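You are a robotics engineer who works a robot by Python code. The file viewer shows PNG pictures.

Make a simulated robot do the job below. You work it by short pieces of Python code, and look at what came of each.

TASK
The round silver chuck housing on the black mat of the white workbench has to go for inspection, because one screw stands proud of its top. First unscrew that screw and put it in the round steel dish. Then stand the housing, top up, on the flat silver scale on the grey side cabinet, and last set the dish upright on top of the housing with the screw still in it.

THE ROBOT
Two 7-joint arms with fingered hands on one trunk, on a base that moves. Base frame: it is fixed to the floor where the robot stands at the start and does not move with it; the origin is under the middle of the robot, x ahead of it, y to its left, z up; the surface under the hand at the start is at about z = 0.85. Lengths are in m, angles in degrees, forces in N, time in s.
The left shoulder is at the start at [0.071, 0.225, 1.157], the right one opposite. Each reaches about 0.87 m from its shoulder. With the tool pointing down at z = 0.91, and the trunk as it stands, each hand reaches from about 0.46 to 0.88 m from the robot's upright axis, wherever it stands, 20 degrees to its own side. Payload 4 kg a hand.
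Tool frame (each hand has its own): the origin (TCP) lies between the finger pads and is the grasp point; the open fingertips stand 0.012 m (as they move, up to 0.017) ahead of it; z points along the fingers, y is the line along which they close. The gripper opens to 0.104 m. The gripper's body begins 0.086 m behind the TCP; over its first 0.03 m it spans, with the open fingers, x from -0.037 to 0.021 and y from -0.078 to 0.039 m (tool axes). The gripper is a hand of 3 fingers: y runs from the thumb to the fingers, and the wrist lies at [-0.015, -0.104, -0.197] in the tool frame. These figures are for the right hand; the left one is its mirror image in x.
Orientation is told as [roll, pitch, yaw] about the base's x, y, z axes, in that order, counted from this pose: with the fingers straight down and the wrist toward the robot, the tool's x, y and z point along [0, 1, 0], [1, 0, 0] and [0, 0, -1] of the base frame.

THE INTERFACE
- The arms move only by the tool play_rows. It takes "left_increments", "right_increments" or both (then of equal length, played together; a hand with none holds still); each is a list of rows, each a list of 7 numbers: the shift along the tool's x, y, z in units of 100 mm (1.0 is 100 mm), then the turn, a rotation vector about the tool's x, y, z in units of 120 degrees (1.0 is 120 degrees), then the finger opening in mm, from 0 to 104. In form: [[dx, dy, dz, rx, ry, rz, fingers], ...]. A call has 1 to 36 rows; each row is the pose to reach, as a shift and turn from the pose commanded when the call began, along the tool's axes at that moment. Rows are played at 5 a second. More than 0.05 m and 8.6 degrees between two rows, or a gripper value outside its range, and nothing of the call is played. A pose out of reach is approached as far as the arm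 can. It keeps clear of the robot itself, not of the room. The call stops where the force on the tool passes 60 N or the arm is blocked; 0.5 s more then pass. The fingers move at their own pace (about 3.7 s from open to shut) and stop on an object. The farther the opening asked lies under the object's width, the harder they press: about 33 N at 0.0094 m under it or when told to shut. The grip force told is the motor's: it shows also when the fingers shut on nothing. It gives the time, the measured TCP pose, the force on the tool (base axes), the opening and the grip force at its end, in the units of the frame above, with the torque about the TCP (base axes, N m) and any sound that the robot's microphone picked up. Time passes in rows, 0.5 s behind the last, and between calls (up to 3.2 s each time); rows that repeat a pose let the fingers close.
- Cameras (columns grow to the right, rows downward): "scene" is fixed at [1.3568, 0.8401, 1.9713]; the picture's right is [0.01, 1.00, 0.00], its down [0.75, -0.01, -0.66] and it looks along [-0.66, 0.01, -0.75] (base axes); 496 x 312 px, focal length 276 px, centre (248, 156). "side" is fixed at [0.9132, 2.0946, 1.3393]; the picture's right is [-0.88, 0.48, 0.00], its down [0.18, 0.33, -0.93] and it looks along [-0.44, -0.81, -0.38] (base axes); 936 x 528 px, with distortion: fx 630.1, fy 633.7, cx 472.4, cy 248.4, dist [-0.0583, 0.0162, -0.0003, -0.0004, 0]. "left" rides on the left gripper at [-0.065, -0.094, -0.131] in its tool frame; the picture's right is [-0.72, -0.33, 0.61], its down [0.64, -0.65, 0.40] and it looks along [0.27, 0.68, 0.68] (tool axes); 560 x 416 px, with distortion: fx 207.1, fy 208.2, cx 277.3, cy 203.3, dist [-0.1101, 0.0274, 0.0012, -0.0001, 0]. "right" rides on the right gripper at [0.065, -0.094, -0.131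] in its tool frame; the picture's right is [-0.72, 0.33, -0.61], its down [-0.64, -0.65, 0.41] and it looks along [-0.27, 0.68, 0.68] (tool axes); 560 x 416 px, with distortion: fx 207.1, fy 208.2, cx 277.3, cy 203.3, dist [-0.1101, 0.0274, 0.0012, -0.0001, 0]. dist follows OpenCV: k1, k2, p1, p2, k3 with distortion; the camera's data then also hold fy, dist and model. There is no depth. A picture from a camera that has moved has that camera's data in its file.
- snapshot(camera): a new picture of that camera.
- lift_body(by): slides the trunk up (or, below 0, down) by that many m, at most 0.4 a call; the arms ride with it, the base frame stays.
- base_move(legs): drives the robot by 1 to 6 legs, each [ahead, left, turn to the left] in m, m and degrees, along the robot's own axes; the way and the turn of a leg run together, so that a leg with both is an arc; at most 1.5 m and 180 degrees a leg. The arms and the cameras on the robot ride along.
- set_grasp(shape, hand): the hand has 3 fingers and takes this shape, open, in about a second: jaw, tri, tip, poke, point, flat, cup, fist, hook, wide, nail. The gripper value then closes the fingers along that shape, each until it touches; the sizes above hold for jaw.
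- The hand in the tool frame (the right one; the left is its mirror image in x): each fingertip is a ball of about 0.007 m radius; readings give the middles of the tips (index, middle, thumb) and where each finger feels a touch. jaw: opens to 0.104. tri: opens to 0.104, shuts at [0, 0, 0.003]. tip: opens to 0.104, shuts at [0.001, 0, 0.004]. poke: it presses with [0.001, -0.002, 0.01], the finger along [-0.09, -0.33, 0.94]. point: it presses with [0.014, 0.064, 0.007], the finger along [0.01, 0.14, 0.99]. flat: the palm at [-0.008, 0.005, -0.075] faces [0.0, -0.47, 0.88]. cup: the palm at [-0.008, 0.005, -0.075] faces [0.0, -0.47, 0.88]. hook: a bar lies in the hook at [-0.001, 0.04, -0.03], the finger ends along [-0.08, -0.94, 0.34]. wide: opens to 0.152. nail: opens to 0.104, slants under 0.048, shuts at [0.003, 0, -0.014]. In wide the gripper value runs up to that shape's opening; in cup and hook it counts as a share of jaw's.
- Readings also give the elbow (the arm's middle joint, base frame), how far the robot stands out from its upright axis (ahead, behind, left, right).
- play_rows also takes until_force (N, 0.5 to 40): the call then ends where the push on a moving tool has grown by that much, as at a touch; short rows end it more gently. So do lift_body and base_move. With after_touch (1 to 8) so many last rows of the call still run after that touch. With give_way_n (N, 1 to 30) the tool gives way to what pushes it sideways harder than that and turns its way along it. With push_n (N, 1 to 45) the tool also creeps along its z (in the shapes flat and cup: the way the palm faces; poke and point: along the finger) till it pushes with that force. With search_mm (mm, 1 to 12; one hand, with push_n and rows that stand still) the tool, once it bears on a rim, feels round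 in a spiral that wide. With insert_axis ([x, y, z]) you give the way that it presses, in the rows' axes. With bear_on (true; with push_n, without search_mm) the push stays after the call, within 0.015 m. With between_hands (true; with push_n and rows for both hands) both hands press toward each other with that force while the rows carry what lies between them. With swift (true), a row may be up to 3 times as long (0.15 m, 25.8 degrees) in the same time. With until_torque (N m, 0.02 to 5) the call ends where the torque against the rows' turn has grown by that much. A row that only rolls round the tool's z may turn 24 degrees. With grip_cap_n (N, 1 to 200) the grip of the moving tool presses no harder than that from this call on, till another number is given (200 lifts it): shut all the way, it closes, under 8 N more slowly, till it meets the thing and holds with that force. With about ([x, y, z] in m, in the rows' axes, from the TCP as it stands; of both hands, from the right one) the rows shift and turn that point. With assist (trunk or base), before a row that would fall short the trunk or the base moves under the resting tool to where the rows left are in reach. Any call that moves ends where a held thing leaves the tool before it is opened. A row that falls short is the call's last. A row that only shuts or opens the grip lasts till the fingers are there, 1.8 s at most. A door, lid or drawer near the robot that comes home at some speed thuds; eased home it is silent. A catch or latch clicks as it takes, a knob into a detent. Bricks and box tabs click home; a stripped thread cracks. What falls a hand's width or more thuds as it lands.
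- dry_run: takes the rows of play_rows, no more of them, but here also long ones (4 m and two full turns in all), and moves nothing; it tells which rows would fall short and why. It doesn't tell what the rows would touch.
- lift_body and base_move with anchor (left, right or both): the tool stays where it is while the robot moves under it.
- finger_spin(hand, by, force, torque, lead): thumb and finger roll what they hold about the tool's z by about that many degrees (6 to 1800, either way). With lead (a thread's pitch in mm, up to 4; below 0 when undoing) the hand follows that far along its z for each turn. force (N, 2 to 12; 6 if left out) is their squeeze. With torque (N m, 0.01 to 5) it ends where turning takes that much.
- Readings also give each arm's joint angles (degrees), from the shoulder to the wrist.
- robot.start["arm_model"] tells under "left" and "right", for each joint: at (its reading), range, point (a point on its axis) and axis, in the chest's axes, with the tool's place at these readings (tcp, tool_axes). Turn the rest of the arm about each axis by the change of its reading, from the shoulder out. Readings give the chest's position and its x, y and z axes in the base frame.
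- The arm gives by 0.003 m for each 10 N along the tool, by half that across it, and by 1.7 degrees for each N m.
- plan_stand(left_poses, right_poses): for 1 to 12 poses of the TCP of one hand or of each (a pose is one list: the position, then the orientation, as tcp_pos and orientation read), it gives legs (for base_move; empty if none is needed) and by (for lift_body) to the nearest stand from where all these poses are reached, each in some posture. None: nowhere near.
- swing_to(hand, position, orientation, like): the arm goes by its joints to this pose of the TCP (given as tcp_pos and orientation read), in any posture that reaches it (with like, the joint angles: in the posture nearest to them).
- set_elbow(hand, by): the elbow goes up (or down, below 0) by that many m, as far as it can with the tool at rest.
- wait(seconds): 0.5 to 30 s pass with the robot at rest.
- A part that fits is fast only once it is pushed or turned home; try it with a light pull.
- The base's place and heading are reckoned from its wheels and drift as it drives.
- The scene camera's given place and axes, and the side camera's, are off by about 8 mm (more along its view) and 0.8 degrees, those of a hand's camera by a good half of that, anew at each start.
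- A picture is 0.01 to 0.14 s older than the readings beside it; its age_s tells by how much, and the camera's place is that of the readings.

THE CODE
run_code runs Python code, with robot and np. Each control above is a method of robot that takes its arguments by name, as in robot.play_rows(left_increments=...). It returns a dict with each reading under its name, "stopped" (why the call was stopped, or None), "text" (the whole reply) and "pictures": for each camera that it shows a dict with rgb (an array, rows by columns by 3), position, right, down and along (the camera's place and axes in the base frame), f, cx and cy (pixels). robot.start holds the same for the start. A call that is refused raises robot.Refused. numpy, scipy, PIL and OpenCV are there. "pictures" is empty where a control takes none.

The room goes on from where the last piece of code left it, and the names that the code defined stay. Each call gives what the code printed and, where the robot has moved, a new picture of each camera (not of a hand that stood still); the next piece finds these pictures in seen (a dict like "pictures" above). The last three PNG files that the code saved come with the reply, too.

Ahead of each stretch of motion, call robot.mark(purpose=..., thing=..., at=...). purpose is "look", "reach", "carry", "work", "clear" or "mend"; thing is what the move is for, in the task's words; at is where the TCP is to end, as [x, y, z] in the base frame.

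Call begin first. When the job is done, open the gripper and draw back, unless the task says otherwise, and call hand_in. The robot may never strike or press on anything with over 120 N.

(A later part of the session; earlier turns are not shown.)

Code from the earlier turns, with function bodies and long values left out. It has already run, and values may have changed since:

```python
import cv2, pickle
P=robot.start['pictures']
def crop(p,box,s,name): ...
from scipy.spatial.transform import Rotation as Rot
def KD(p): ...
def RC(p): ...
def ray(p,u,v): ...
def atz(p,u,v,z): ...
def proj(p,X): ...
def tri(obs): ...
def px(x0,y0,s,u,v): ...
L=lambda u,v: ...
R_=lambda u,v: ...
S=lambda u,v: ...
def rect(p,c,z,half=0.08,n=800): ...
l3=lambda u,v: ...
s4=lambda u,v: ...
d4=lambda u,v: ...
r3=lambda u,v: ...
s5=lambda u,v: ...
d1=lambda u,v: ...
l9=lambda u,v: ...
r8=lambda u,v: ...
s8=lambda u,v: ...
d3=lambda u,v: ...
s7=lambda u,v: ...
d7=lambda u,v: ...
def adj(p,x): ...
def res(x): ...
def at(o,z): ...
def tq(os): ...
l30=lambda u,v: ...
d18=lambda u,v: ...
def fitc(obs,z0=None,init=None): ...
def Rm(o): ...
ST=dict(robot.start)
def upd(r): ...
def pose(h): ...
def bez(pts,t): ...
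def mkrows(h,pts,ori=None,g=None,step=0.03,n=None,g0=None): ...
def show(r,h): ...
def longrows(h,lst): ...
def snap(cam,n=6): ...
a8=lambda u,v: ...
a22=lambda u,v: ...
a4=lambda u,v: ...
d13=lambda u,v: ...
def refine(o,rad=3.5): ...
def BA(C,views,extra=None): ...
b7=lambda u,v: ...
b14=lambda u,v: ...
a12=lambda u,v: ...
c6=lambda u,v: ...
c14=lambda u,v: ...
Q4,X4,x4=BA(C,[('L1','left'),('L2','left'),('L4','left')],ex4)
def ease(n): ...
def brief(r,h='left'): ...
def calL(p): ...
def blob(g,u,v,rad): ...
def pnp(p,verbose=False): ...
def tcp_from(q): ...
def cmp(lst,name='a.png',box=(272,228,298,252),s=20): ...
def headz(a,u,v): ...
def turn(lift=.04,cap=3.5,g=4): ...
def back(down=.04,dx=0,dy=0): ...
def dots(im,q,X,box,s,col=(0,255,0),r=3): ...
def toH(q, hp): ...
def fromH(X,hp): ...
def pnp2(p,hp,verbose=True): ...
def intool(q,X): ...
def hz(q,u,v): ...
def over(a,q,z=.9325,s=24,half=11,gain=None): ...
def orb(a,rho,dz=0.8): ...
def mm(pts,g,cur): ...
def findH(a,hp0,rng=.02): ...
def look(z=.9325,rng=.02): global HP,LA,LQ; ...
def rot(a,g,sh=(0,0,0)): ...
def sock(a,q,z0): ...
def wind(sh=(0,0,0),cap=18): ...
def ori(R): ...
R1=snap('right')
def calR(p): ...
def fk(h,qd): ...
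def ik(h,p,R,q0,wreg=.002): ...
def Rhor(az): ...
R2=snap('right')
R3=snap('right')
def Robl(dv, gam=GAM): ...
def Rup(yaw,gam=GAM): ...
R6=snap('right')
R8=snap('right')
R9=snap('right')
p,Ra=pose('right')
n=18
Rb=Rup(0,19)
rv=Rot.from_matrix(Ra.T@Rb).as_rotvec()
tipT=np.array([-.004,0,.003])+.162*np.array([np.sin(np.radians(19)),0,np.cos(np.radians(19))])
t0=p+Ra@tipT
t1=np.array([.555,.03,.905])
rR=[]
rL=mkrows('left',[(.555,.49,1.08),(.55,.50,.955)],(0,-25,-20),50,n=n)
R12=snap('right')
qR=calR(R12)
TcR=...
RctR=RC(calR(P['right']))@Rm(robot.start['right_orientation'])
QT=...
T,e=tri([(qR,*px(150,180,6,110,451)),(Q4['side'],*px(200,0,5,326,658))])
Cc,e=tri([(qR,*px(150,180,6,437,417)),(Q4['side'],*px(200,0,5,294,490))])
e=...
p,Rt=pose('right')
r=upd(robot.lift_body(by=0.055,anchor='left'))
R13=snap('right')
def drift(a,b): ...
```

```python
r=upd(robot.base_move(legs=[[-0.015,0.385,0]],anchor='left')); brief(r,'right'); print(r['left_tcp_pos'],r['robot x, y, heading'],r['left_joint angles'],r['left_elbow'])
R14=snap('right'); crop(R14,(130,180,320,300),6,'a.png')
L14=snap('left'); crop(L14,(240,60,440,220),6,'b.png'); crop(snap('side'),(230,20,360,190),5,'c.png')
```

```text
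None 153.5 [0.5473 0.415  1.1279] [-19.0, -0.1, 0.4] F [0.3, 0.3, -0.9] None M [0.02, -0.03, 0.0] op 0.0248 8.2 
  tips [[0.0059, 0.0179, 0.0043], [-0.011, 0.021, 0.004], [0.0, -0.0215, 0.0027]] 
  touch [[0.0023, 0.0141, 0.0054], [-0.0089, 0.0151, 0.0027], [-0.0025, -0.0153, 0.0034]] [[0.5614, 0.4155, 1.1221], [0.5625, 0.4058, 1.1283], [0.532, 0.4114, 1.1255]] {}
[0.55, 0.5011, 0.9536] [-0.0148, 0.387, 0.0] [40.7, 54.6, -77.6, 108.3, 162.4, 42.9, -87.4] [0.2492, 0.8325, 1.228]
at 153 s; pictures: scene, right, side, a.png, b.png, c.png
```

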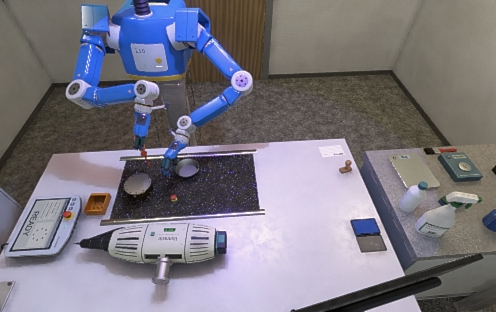

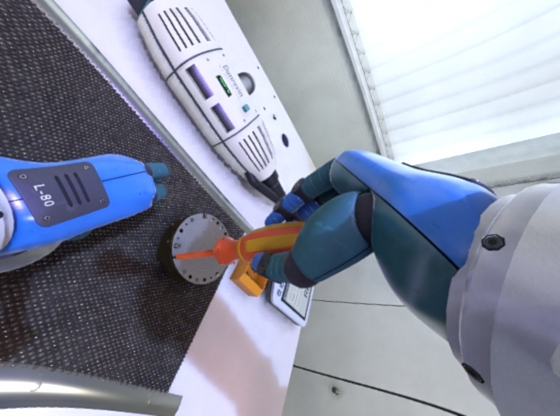

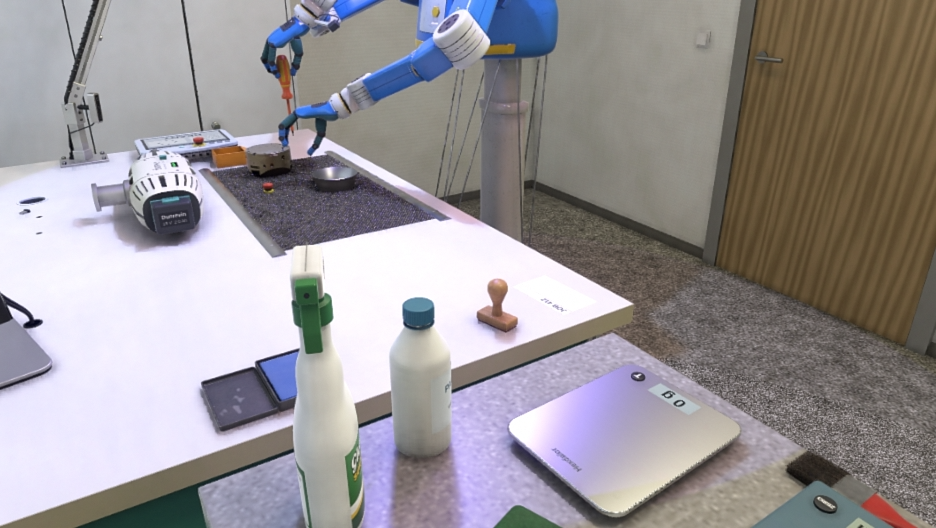

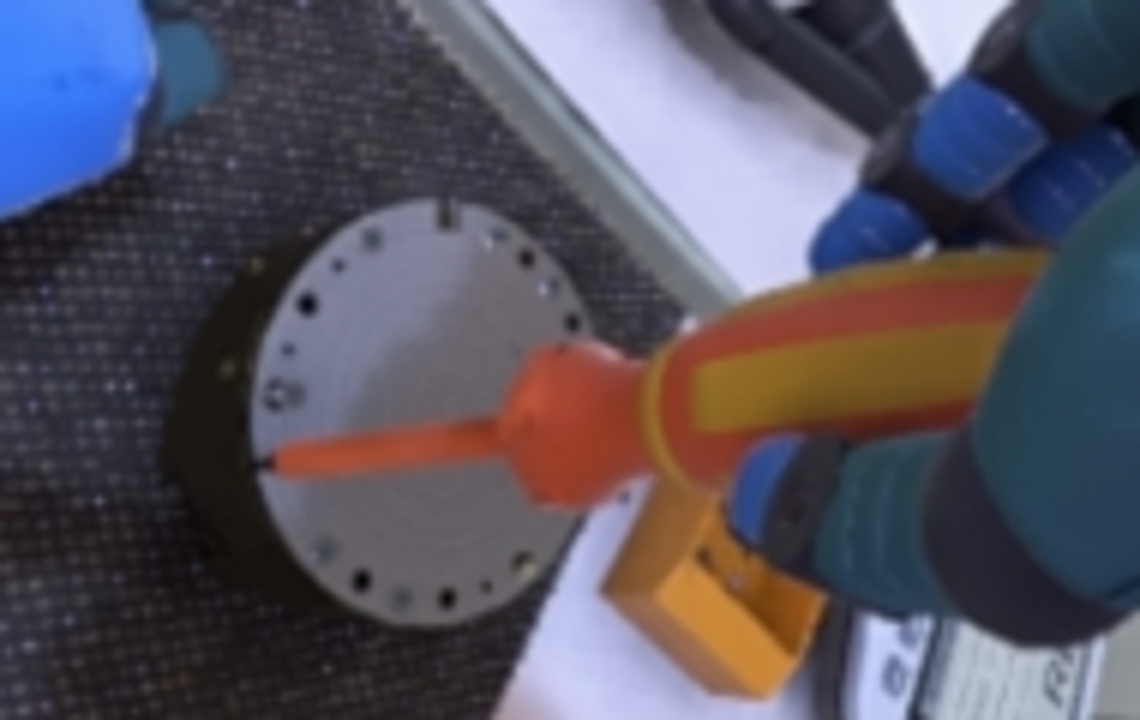

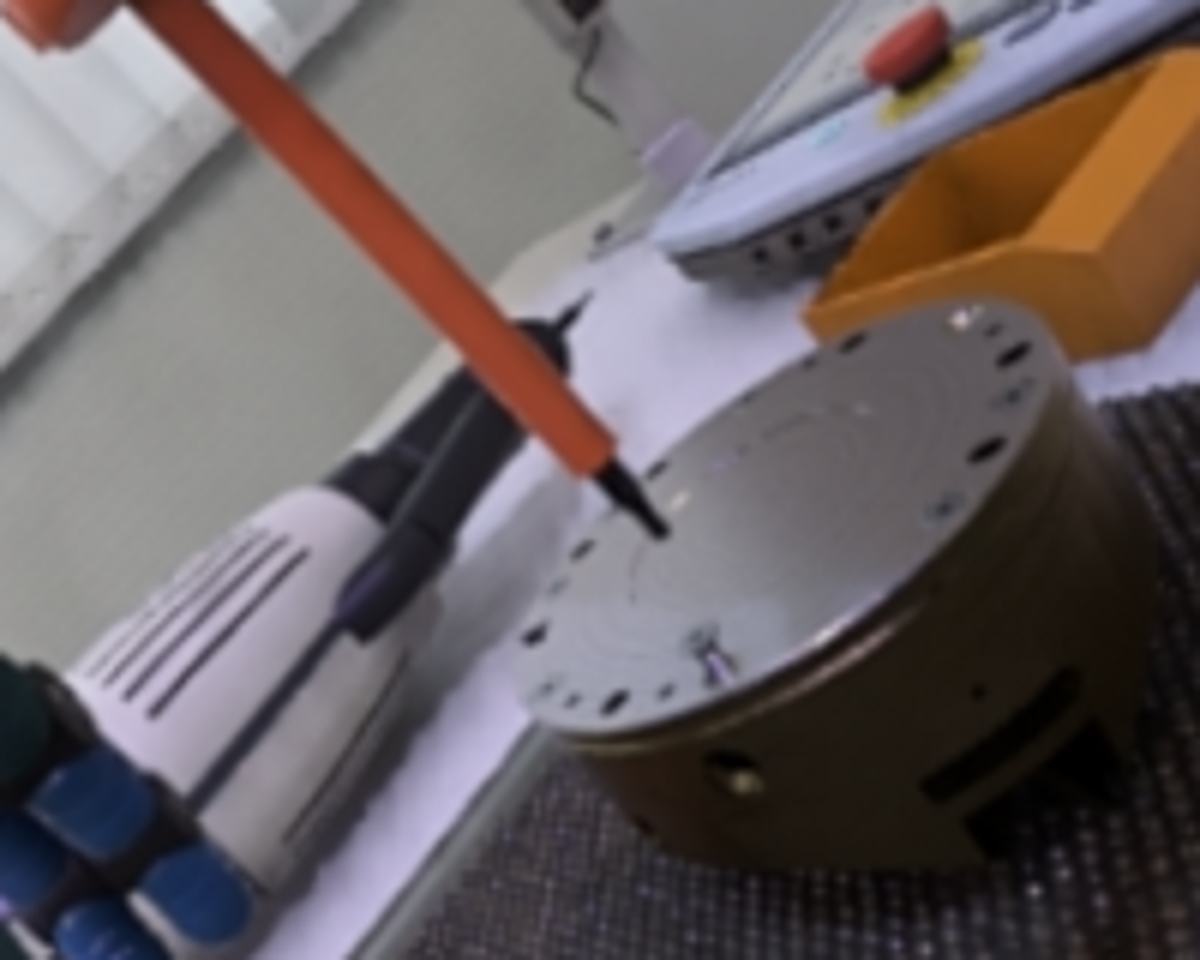

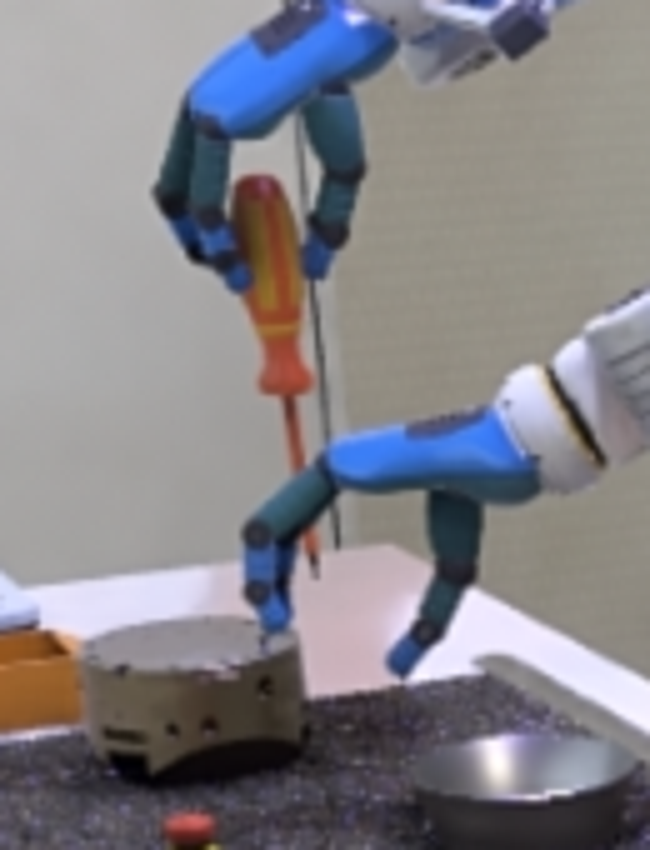

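```python
GC=np.array([-.0045,-.0007,.0035])
def meas(La,Ra_,tl,tr,hl,hr):
    global TIP,AX,DV
    ql,qr=calL(La),calR(Ra_)
    T,e1=tri([(ql,*tl),(qr,*tr)]); Hd,e2=tri([(ql,*hl),(qr,*hr)])
    o,d=ray(qr,*tr); Tr=o+d*np.dot(T-o,d)
    TIP=RctR.T@(RC(qr)@(Tr-qr['position'])-TcR); p,Rt=pose('right')
    AX=(TIP-GC)/np.linalg.norm(TIP-GC); DV=Hd-T
    print('tip',T,e1,'head',Hd,e2,'head-tip mm',DV*1000,'\n tip in tool',TIP,'len',np.linalg.norm(TIP-GC).round(4),'axis world',Rt@AX)
meas(L14,R14,px(240,60,6,665,536),px(130,180,6,245,465),px(240,60,6,705,636),px(130,180,6,292,395))
p,Rt=pose('right'); print((proj(Q4['side'],[p+Rt@TIP,p+Rt@GC,p+Rt@(GC-.043*AX)])+.5-[230,20])*5)
crop(L14,(335,130,375,180),20,'a.png'); crop(R14,(162,235,197,265),26,'b.png')
```

```text
tip [0.5393 0.4065 0.9619] [0.0009, 0.0009] head [0.5701 0.3951 0.9296] [0.001, 0.001] head-tip mm [ 30.793  -11.4378 -32.2784] 
 tip in tool [ 0.0487 -0.0085  0.1602] len 0.1657 axis world [-0.0455 -0.0043 -0.999 ]
[[321.5368 581.94  ]
 [274.3142 264.5518]
 [261.6048 178.1816]]
at 153 s; pictures: a.png, b.png
```

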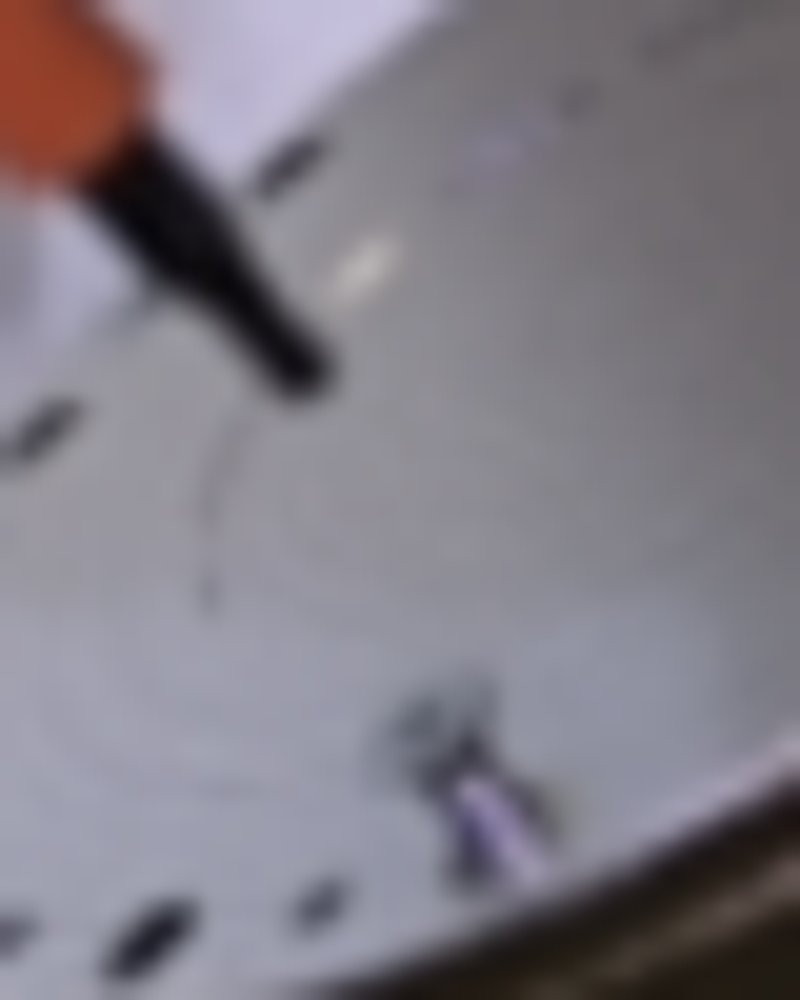

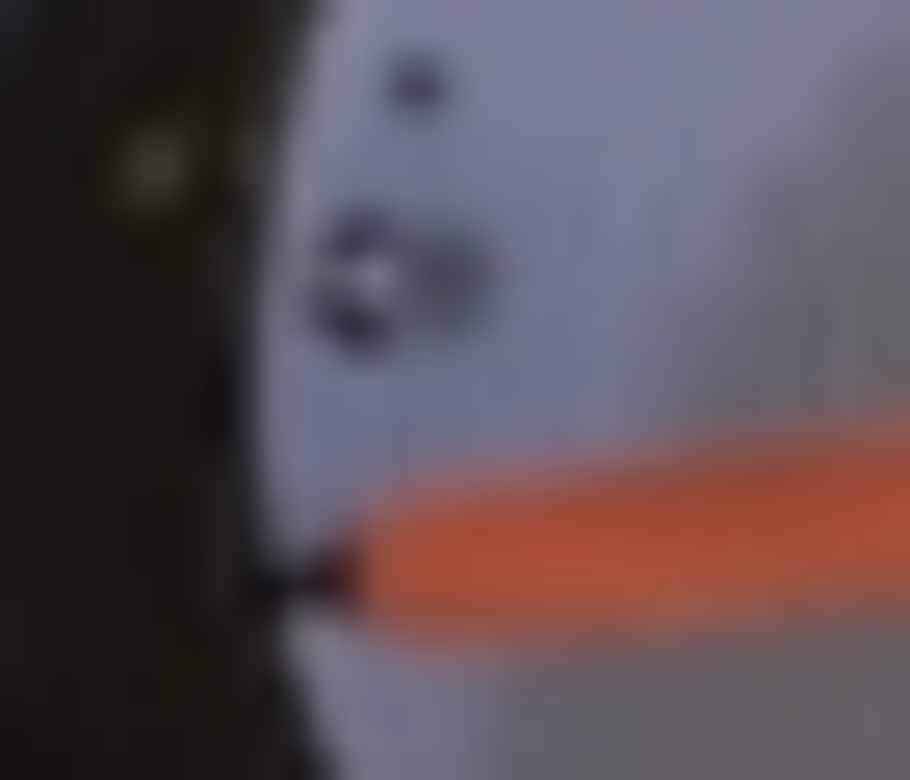

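```python
def tiprows(shift,dyaw,n,align=True,g=18.,prof=None,sprof=None):
    p,Rt=pose('right'); a=Rt@AX; al=np.cross(a,[0,0,-1.]) if align else np.zeros(3)
    rows=[]; E=ease(n) if prof is None else prof; S=E if sprof is None else sprof
    for e,s_ in zip(E,S):
        Rw=Rot.from_rotvec([0,0,np.radians(dyaw)*e])*Rot.from_rotvec(al*e)
        rv=Rt.T@Rw.as_rotvec()
        if abs(dyaw*e)>180: rv=rv*(1-2*np.pi/np.linalg.norm(rv))
        rows.append([*map(float,Rt.T@(np.array(shift)*s_)*10),*map(float,np.degrees(rv)/120),g])
    return rows
sh=DV+[0,0,.0045]
rows=tiprows(sh,-60,10)
p,Rt=pose('right'); al=np.cross(Rt@AX,[0,0,-1.])
test=[rows[-1]]+[[*rows[-1][:3],*map(float,np.degrees(Rt.T@(Rot.from_rotvec([0,0,np.radians(y)])*Rot.from_rotvec(al)).as_rotvec())/120),18] for y in list(range(-40,180,20))+[179]]
print(robot.dry_run(right_increments=test)['text'])
print(robot.dry_run(right_increments=rows)['text'])
```

```text
right hand would fall short: row 13 (row 13: the arm is stretched; short by 0.002 m and 3.0 degrees; the last pose is in reach with the trunk moved by -0.05 m; with assist the robot looks for a place from which the rows are in reach)
right fingertips at the last pose, as now bent (base frame): [[0.56, 0.4, 1.096], [0.557, 0.416, 1.101], [0.599, 0.405, 1.097]]
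every row is in reach
right fingertips at the last pose, as now bent (base frame): [[0.591, 0.39, 1.096], [0.579, 0.38, 1.101], [0.567, 0.421, 1.097]]
at 153 s; pictures: scene, side
```

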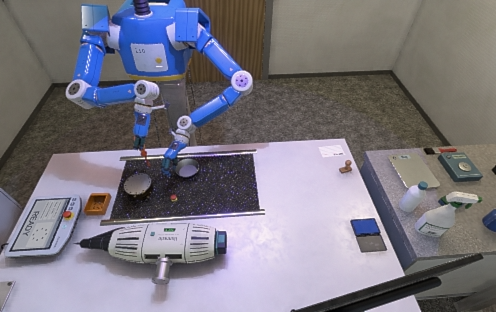

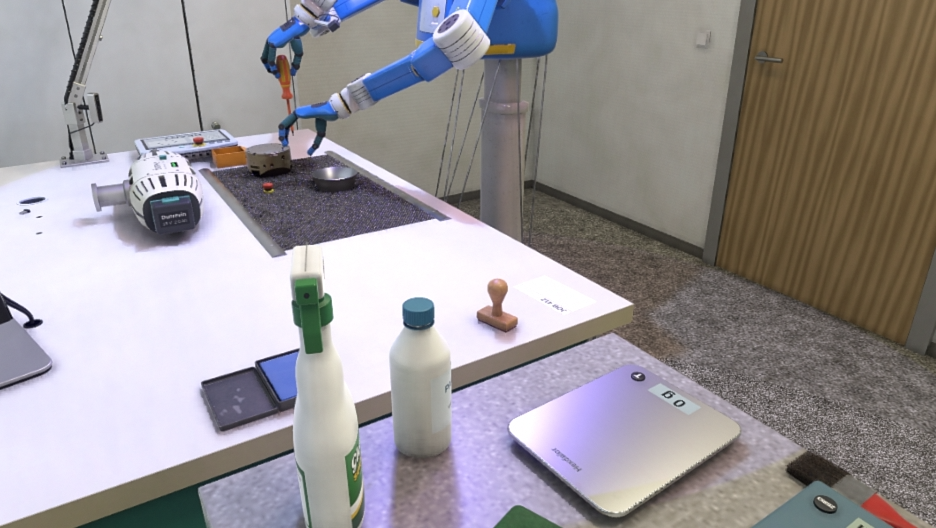

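```python
rows=tiprows(sh,-40,9)
r=upd(robot.play_rows(right_increments=rows,about=[float(v) for v in TIP])); brief(r,'right'); print(r['right_joint angles'])
LB=(340,148,372,180); RB=(160,243,192,271)
def see():
    global LA,RA
    LA=snap('left'); RA=snap('right'); crop(LA,LB,28,'a.png'); crop(RA,RB,28,'b.png')
see()
```

```text
None 155.7 [0.5733 0.402  1.1006] [-18.8, -2.5, -39.9] F [-0.1, -0.6, -1.5] None M [0.01, -0.02, -0.02] op 0.0247 8.1 
  tips [[0.0059, 0.0179, 0.0043], [-0.011, 0.021, 0.004], [0.0, -0.0215, 0.0027]] 
  touch [[0.0036, 0.0138, 0.0051], [-0.0095, 0.0162, 0.0025], [-0.0027, -0.0144, 0.0037]] [[0.5852, 0.3943, 1.0952], [0.5794, 0.3841, 1.102], [0.5599, 0.4083, 1.0973]] {}
[78.4, 9.7, -70.8, 67.5, 42.5, -116.1, 97.7]
at 156 s; pictures: scene, right, side, a.png, b.png
```

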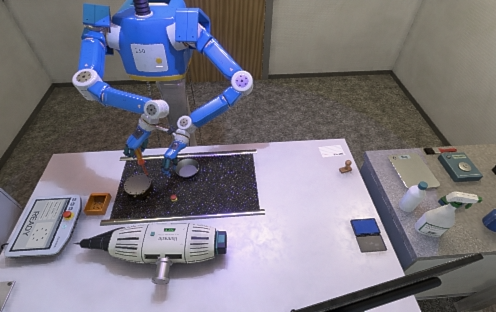

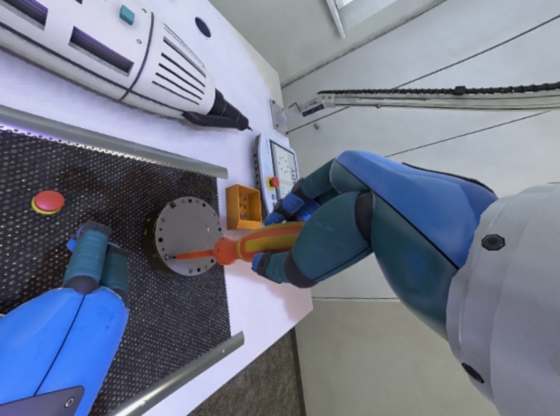

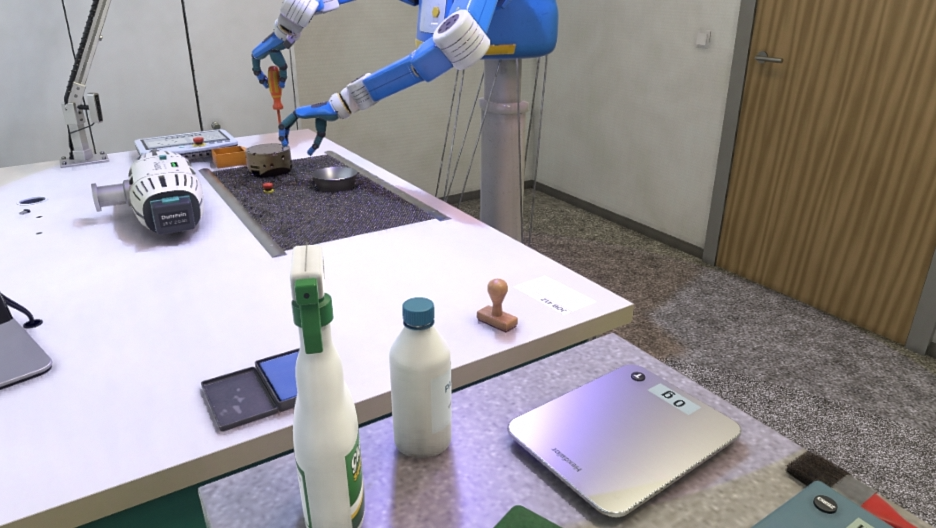

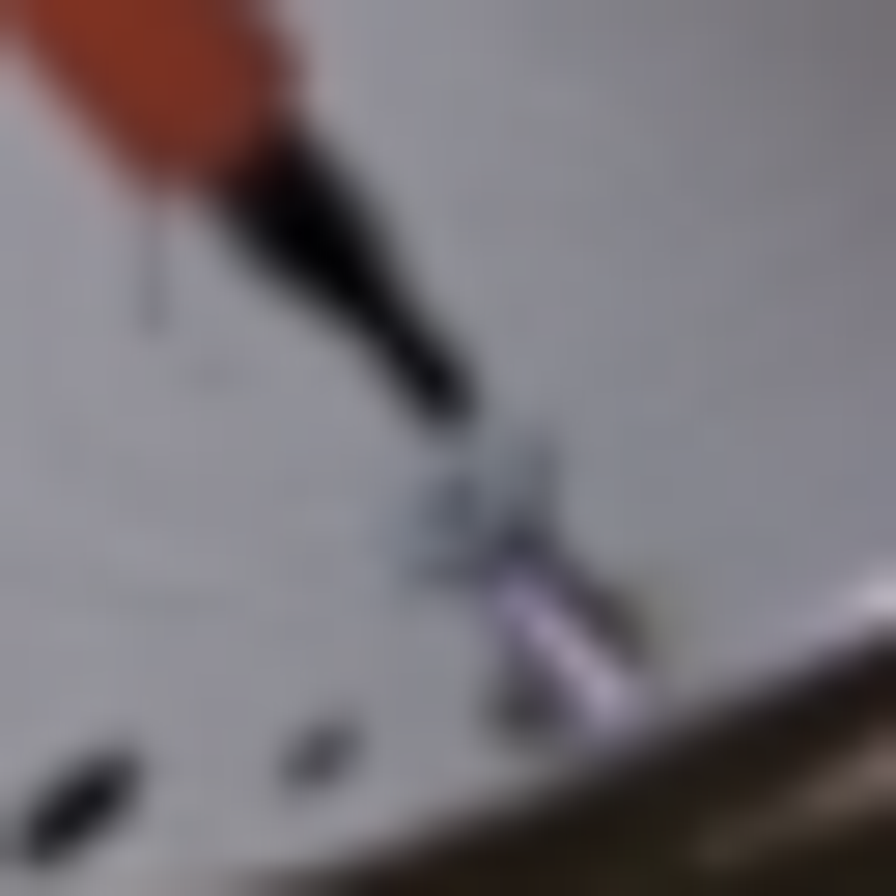

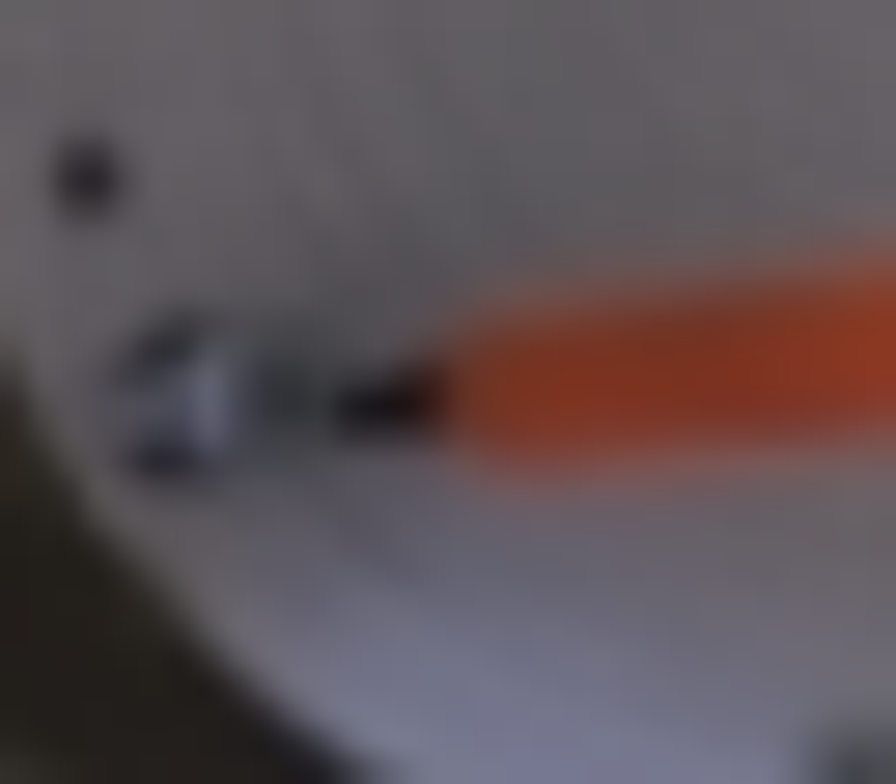

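```python
meas(LA,RA,px(340,148,28,455,415),px(160,243,28,345,411),px(340,148,28,462,512),px(160,243,28,283,395))
print(DV,TIP,GC)
see()
```

```text
tip [0.5691 0.3947 0.9334] [0.0007, 0.0007] head [0.5701 0.3962 0.9302] [0.0006, 0.0006] head-tip mm [ 0.9716  1.5102 -3.2566] 
 tip in tool [ 0.0471 -0.0074  0.1609] len 0.1658 axis world [-0.0049 -0.0108 -0.9999]
[ 0.001   0.0015 -0.0033] [ 0.0471 -0.0074  0.1609] [-0.0045 -0.0007  0.0035]
at 156 s; pictures: a.png, b.png
```

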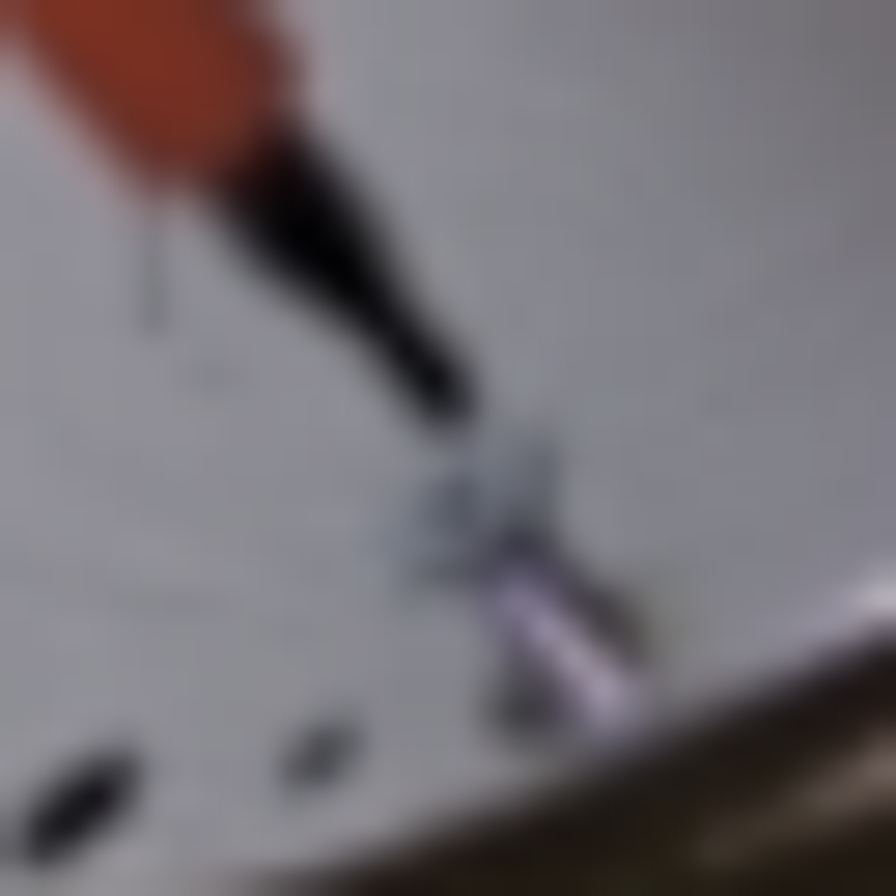

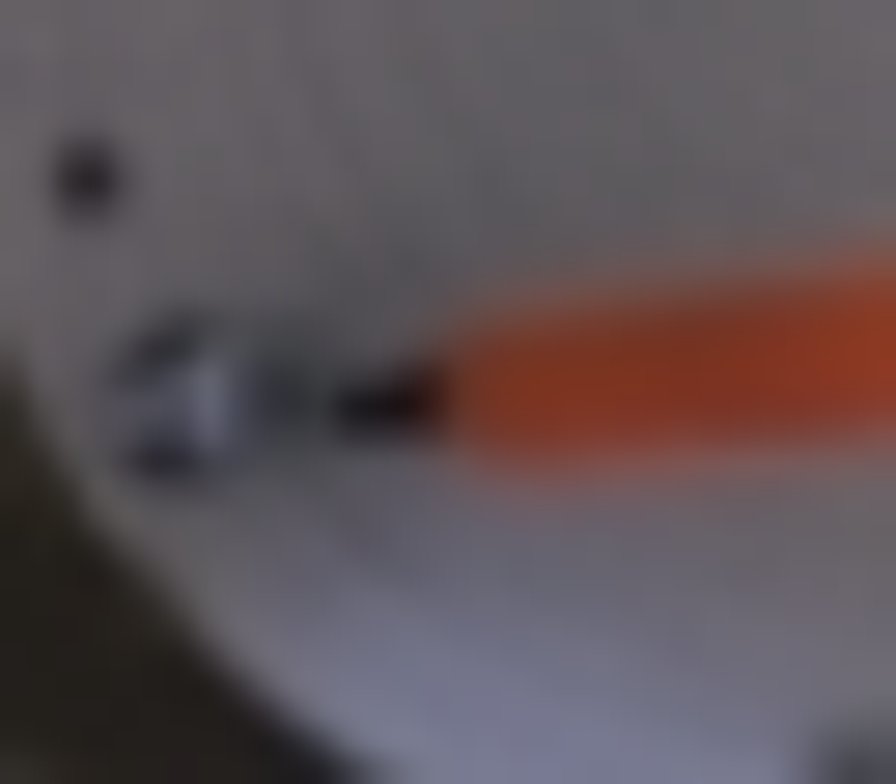

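```python
p,Rt=pose('right'); sh=DV+np.array([0,0,0.0008])
robot.mark(purpose='work',thing='screw',at=[float(v) for v in p+sh])
r=upd(robot.play_rows(right_increments=tiprows(sh,2,3,align=False),about=[float(v) for v in TIP])); brief(r,'right'); see()
```

```text
None 156.7 [0.5759 0.4029 1.0984] [-18.7, -2.5, -37.8] F [-0.4, 0.1, 0.0] None M [0.0, 0.0, 0.06] op 0.0247 8.2 
  tips [[0.0059, 0.0179, 0.0043], [-0.011, 0.021, 0.004], [0.0, -0.0215, 0.0027]] 
  touch [[0.0029, 0.0141, 0.0049], [-0.0088, 0.0163, 0.0032], [-0.0036, -0.0146, 0.0024]] [[0.5879, 0.395, 1.0934], [0.583, 0.3855, 1.0989], [0.5619, 0.4085, 1.0966]] {}
at 157 s; pictures: scene, side, a.png, b.png
```

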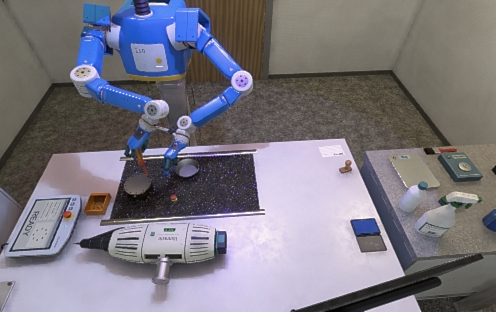

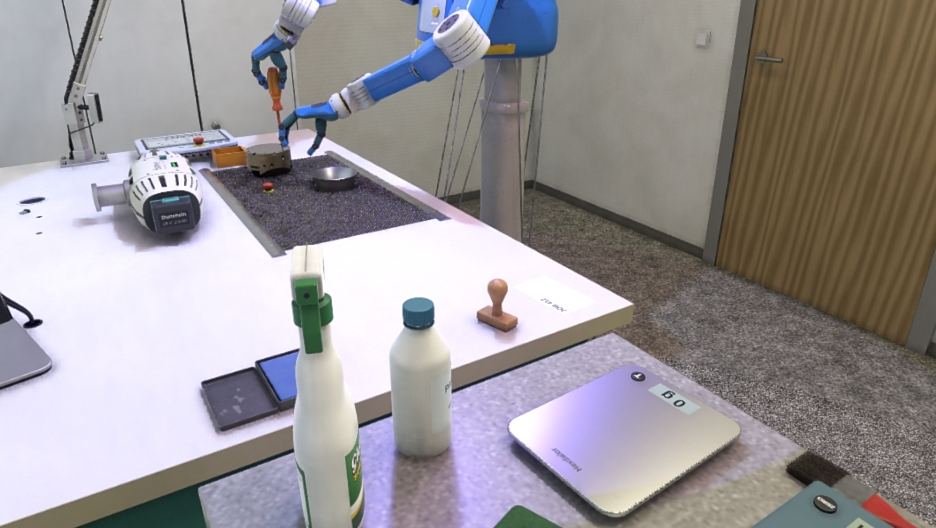

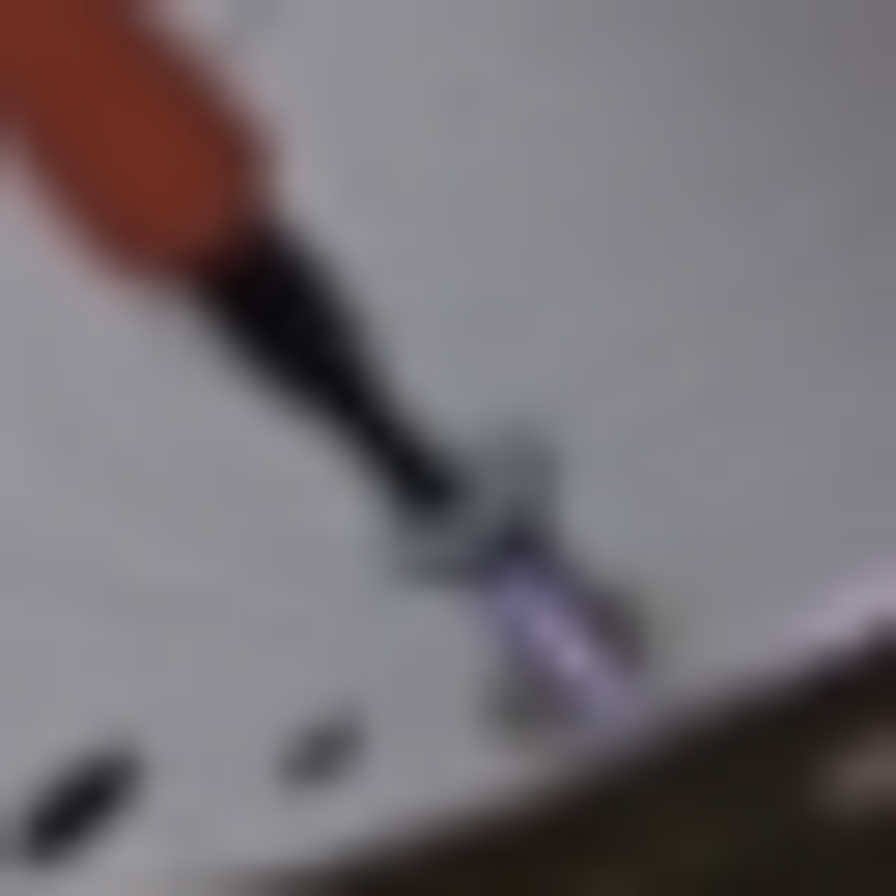

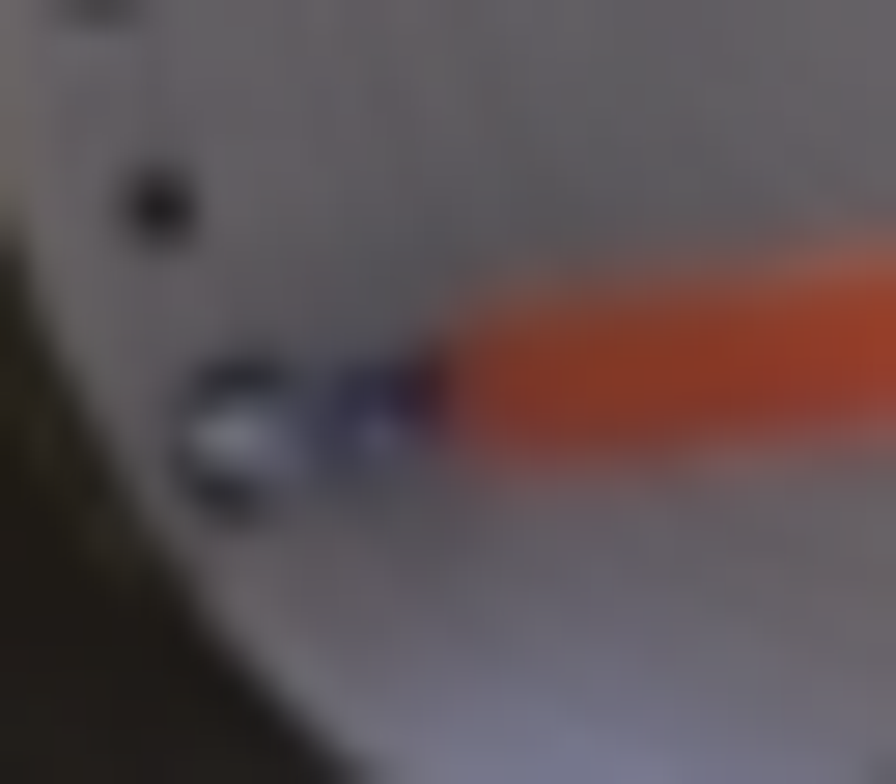

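```python
meas(LA,RA,px(340,148,28,438,505),px(160,243,28,345,411),px(340,148,28,464,510),px(160,243,28,350,438))
ql,qr=calL(LA),calR(RA)
X=np.array([0.5701,0.3962,0.9302])
for nm,q in (('L',ql),('R',qr)):
    a=np.array(proj(q,X)); print(nm,[((np.array(proj(q,X+0.001*e))-a)*28).round(1) for e in np.eye(3)])
RA2=snap('right',16); crop(RA2,(150,235,200,280),18,'b.png')
```

```text
tip [0.5712 0.3961 0.9304] [0.0007, 0.0007] head [0.57   0.3959 0.9302] [0.0005, 0.0005] head-tip mm [-1.2017 -0.2335 -0.2326] 
 tip in tool [ 0.0471 -0.0072  0.1618] len 0.1666 axis world [-0.0032 -0.012  -0.9999]
L [array([[-17. ,  -0.4]]), array([[-16.4,  19.9]]), array([[-15.4, -19.1]])]
R [array([[  1. , -21.8]]), array([[-19.9,   0.2]]), array([[11.1, -0.9]])]
at 157 s; pictures: b.png
```

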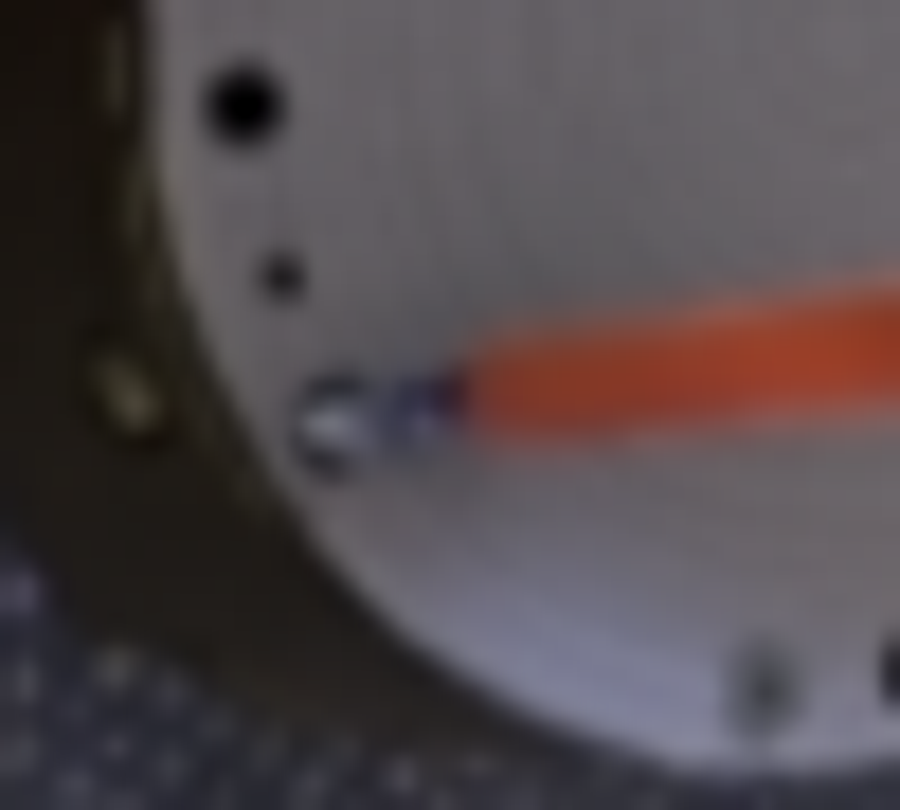

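```python
def tippath(pts,yaws,g=18.,al=0.):
    p,Rt=pose('right'); a=Rt@AX; alv=np.cross(a,[0,0,-1.])*al; rows=[]
    for i,(s,y) in enumerate(zip(pts,yaws)):
        Rw=Rot.from_rotvec([0,0,np.radians(y)])*Rot.from_rotvec(alv*(i+1)/len(yaws))
        rv=Rt.T@Rw.as_rotvec()
        if abs(y)>180: rv=rv*(1-2*np.pi/np.linalg.norm(rv))
        rows.append([*map(float,Rt.T@np.array(s,float)/100),*map(float,np.degrees(rv)/120),g])
    return rows
rows=tippath([(-1.1,-.2,0.2),(-1.1,-.2,-0.3),(-1.1,-.2,-1.2),(-1.1,-.2,-2.0),(-1.1,-.2,-2.8)],[0,0,0,0,0])
r=upd(robot.play_rows(right_increments=rows,about=[float(v) for v in TIP],until_force=1.5)); brief(r,'right'); see()
```

```text
stopped in row 5 (right hand): the force on the tool changed by as much as was asked; the commanded pose now lies on the row's line, as far along as the tool got 158.6 [0.5735 0.4026 1.0963] [-18.6, -2.5, -37.8] F [-0.3, 0.1, 0.3] None M [-0.04, -0.04, -0.02] op 0.0247 8.1 
  tips [[0.0059, 0.0179, 0.0043], [-0.011, 0.021, 0.004], [-0.0013, -0.0211, 0.0032]] 
  touch [[0.0031, 0.0146, 0.0043], [-0.0093, 0.0154, 0.0032], [-0.003, -0.0145, 0.0031]] [[0.5862, 0.3948, 1.0919], [0.5796, 0.3854, 1.0969], [0.5598, 0.4084, 1.0937]] {}
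at 159 s; pictures: scene, side, a.png, b.png
```

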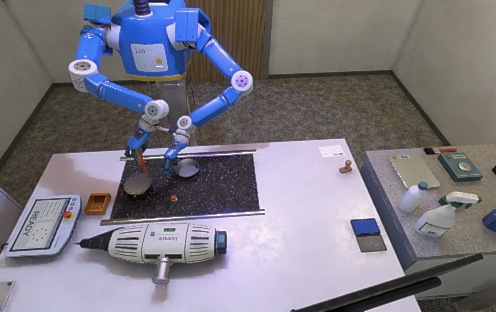

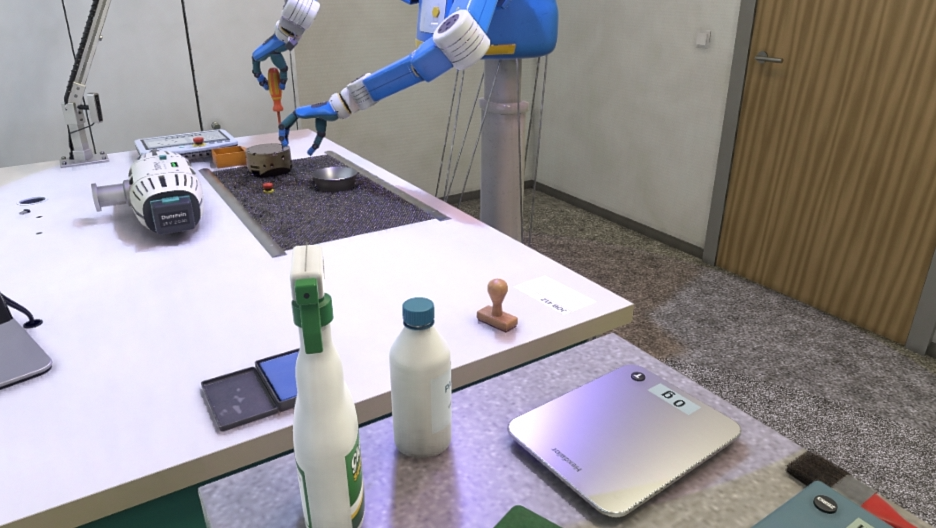

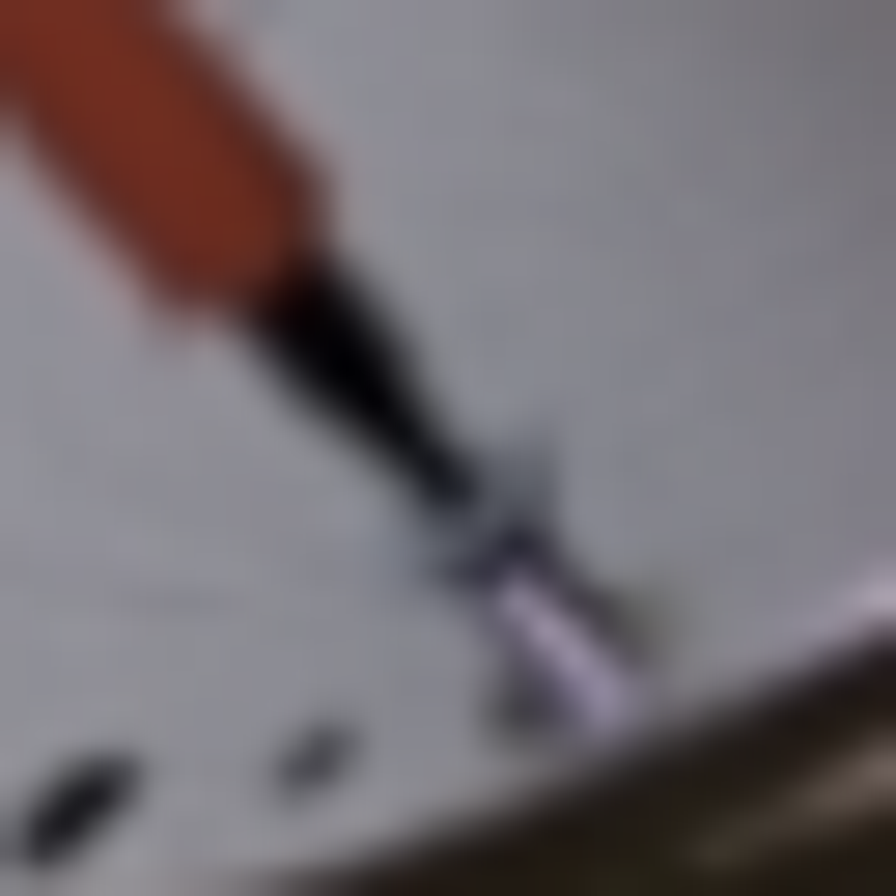

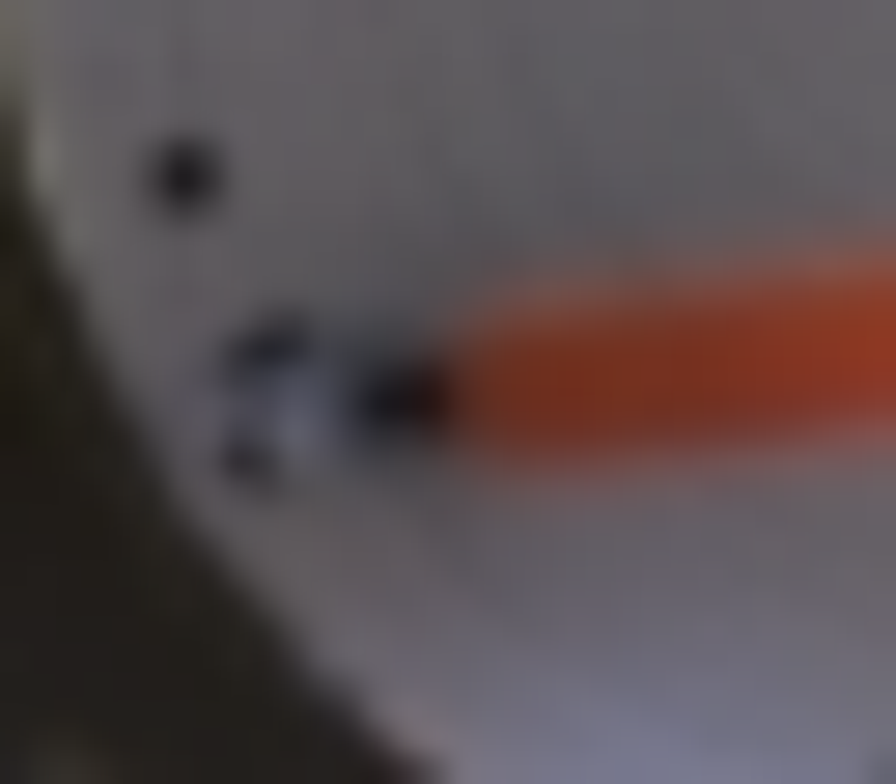

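```python
def trap(n,a=3):
    v=np.minimum(np.minimum(np.arange(1,n+1),np.arange(n,0,-1))/a,1.); return np.cumsum(v)/v.sum()
E=trap(14); rows=tippath([(0,0,-0.3*min(1,3*e)) for e in E],90*E)
d=robot.dry_run(right_increments=rows,about=[float(v) for v in TIP]); print(d['text'][:300])
r=upd(robot.play_rows(right_increments=rows,about=[float(v) for v in TIP])); brief(r,'right'); print(r['right_joints'] if 'right_joints' in r else [k for k in r if 'joint' in k]); see()
```

```text
every row is in reach
right fingertips at the last pose, as now bent (base frame): [[0.571, 0.419, 1.091], [0.586, 0.411, 1.096], [0.553, 0.384, 1.092]]
None 161.8 [0.5643 0.4019 1.0969] [-18.7, -2.3, 52.2] F [0.2, 0.0, 0.9] None M [0.01, -0.03, -0.01] op 0.0247 8.6 
  tips [[0.0059, 0.0179, 0.0043], [-0.011, 0.021, 0.004], [0.0004, -0.02, 0.0032]] 
  touch [[0.0031, 0.015, 0.0052], [-0.0093, 0.016, 0.003], [-0.003, -0.0147, 0.0033]] [[0.5726, 0.4147, 1.0916], [0.5818, 0.4085, 1.0977], [0.5584, 0.388, 1.0941]] {}
['left_joint angles', 'right_joint angles', "right joints allow a turn about the tool's z of"]
at 162 s; pictures: scene, right, side, a.png, b.png
```

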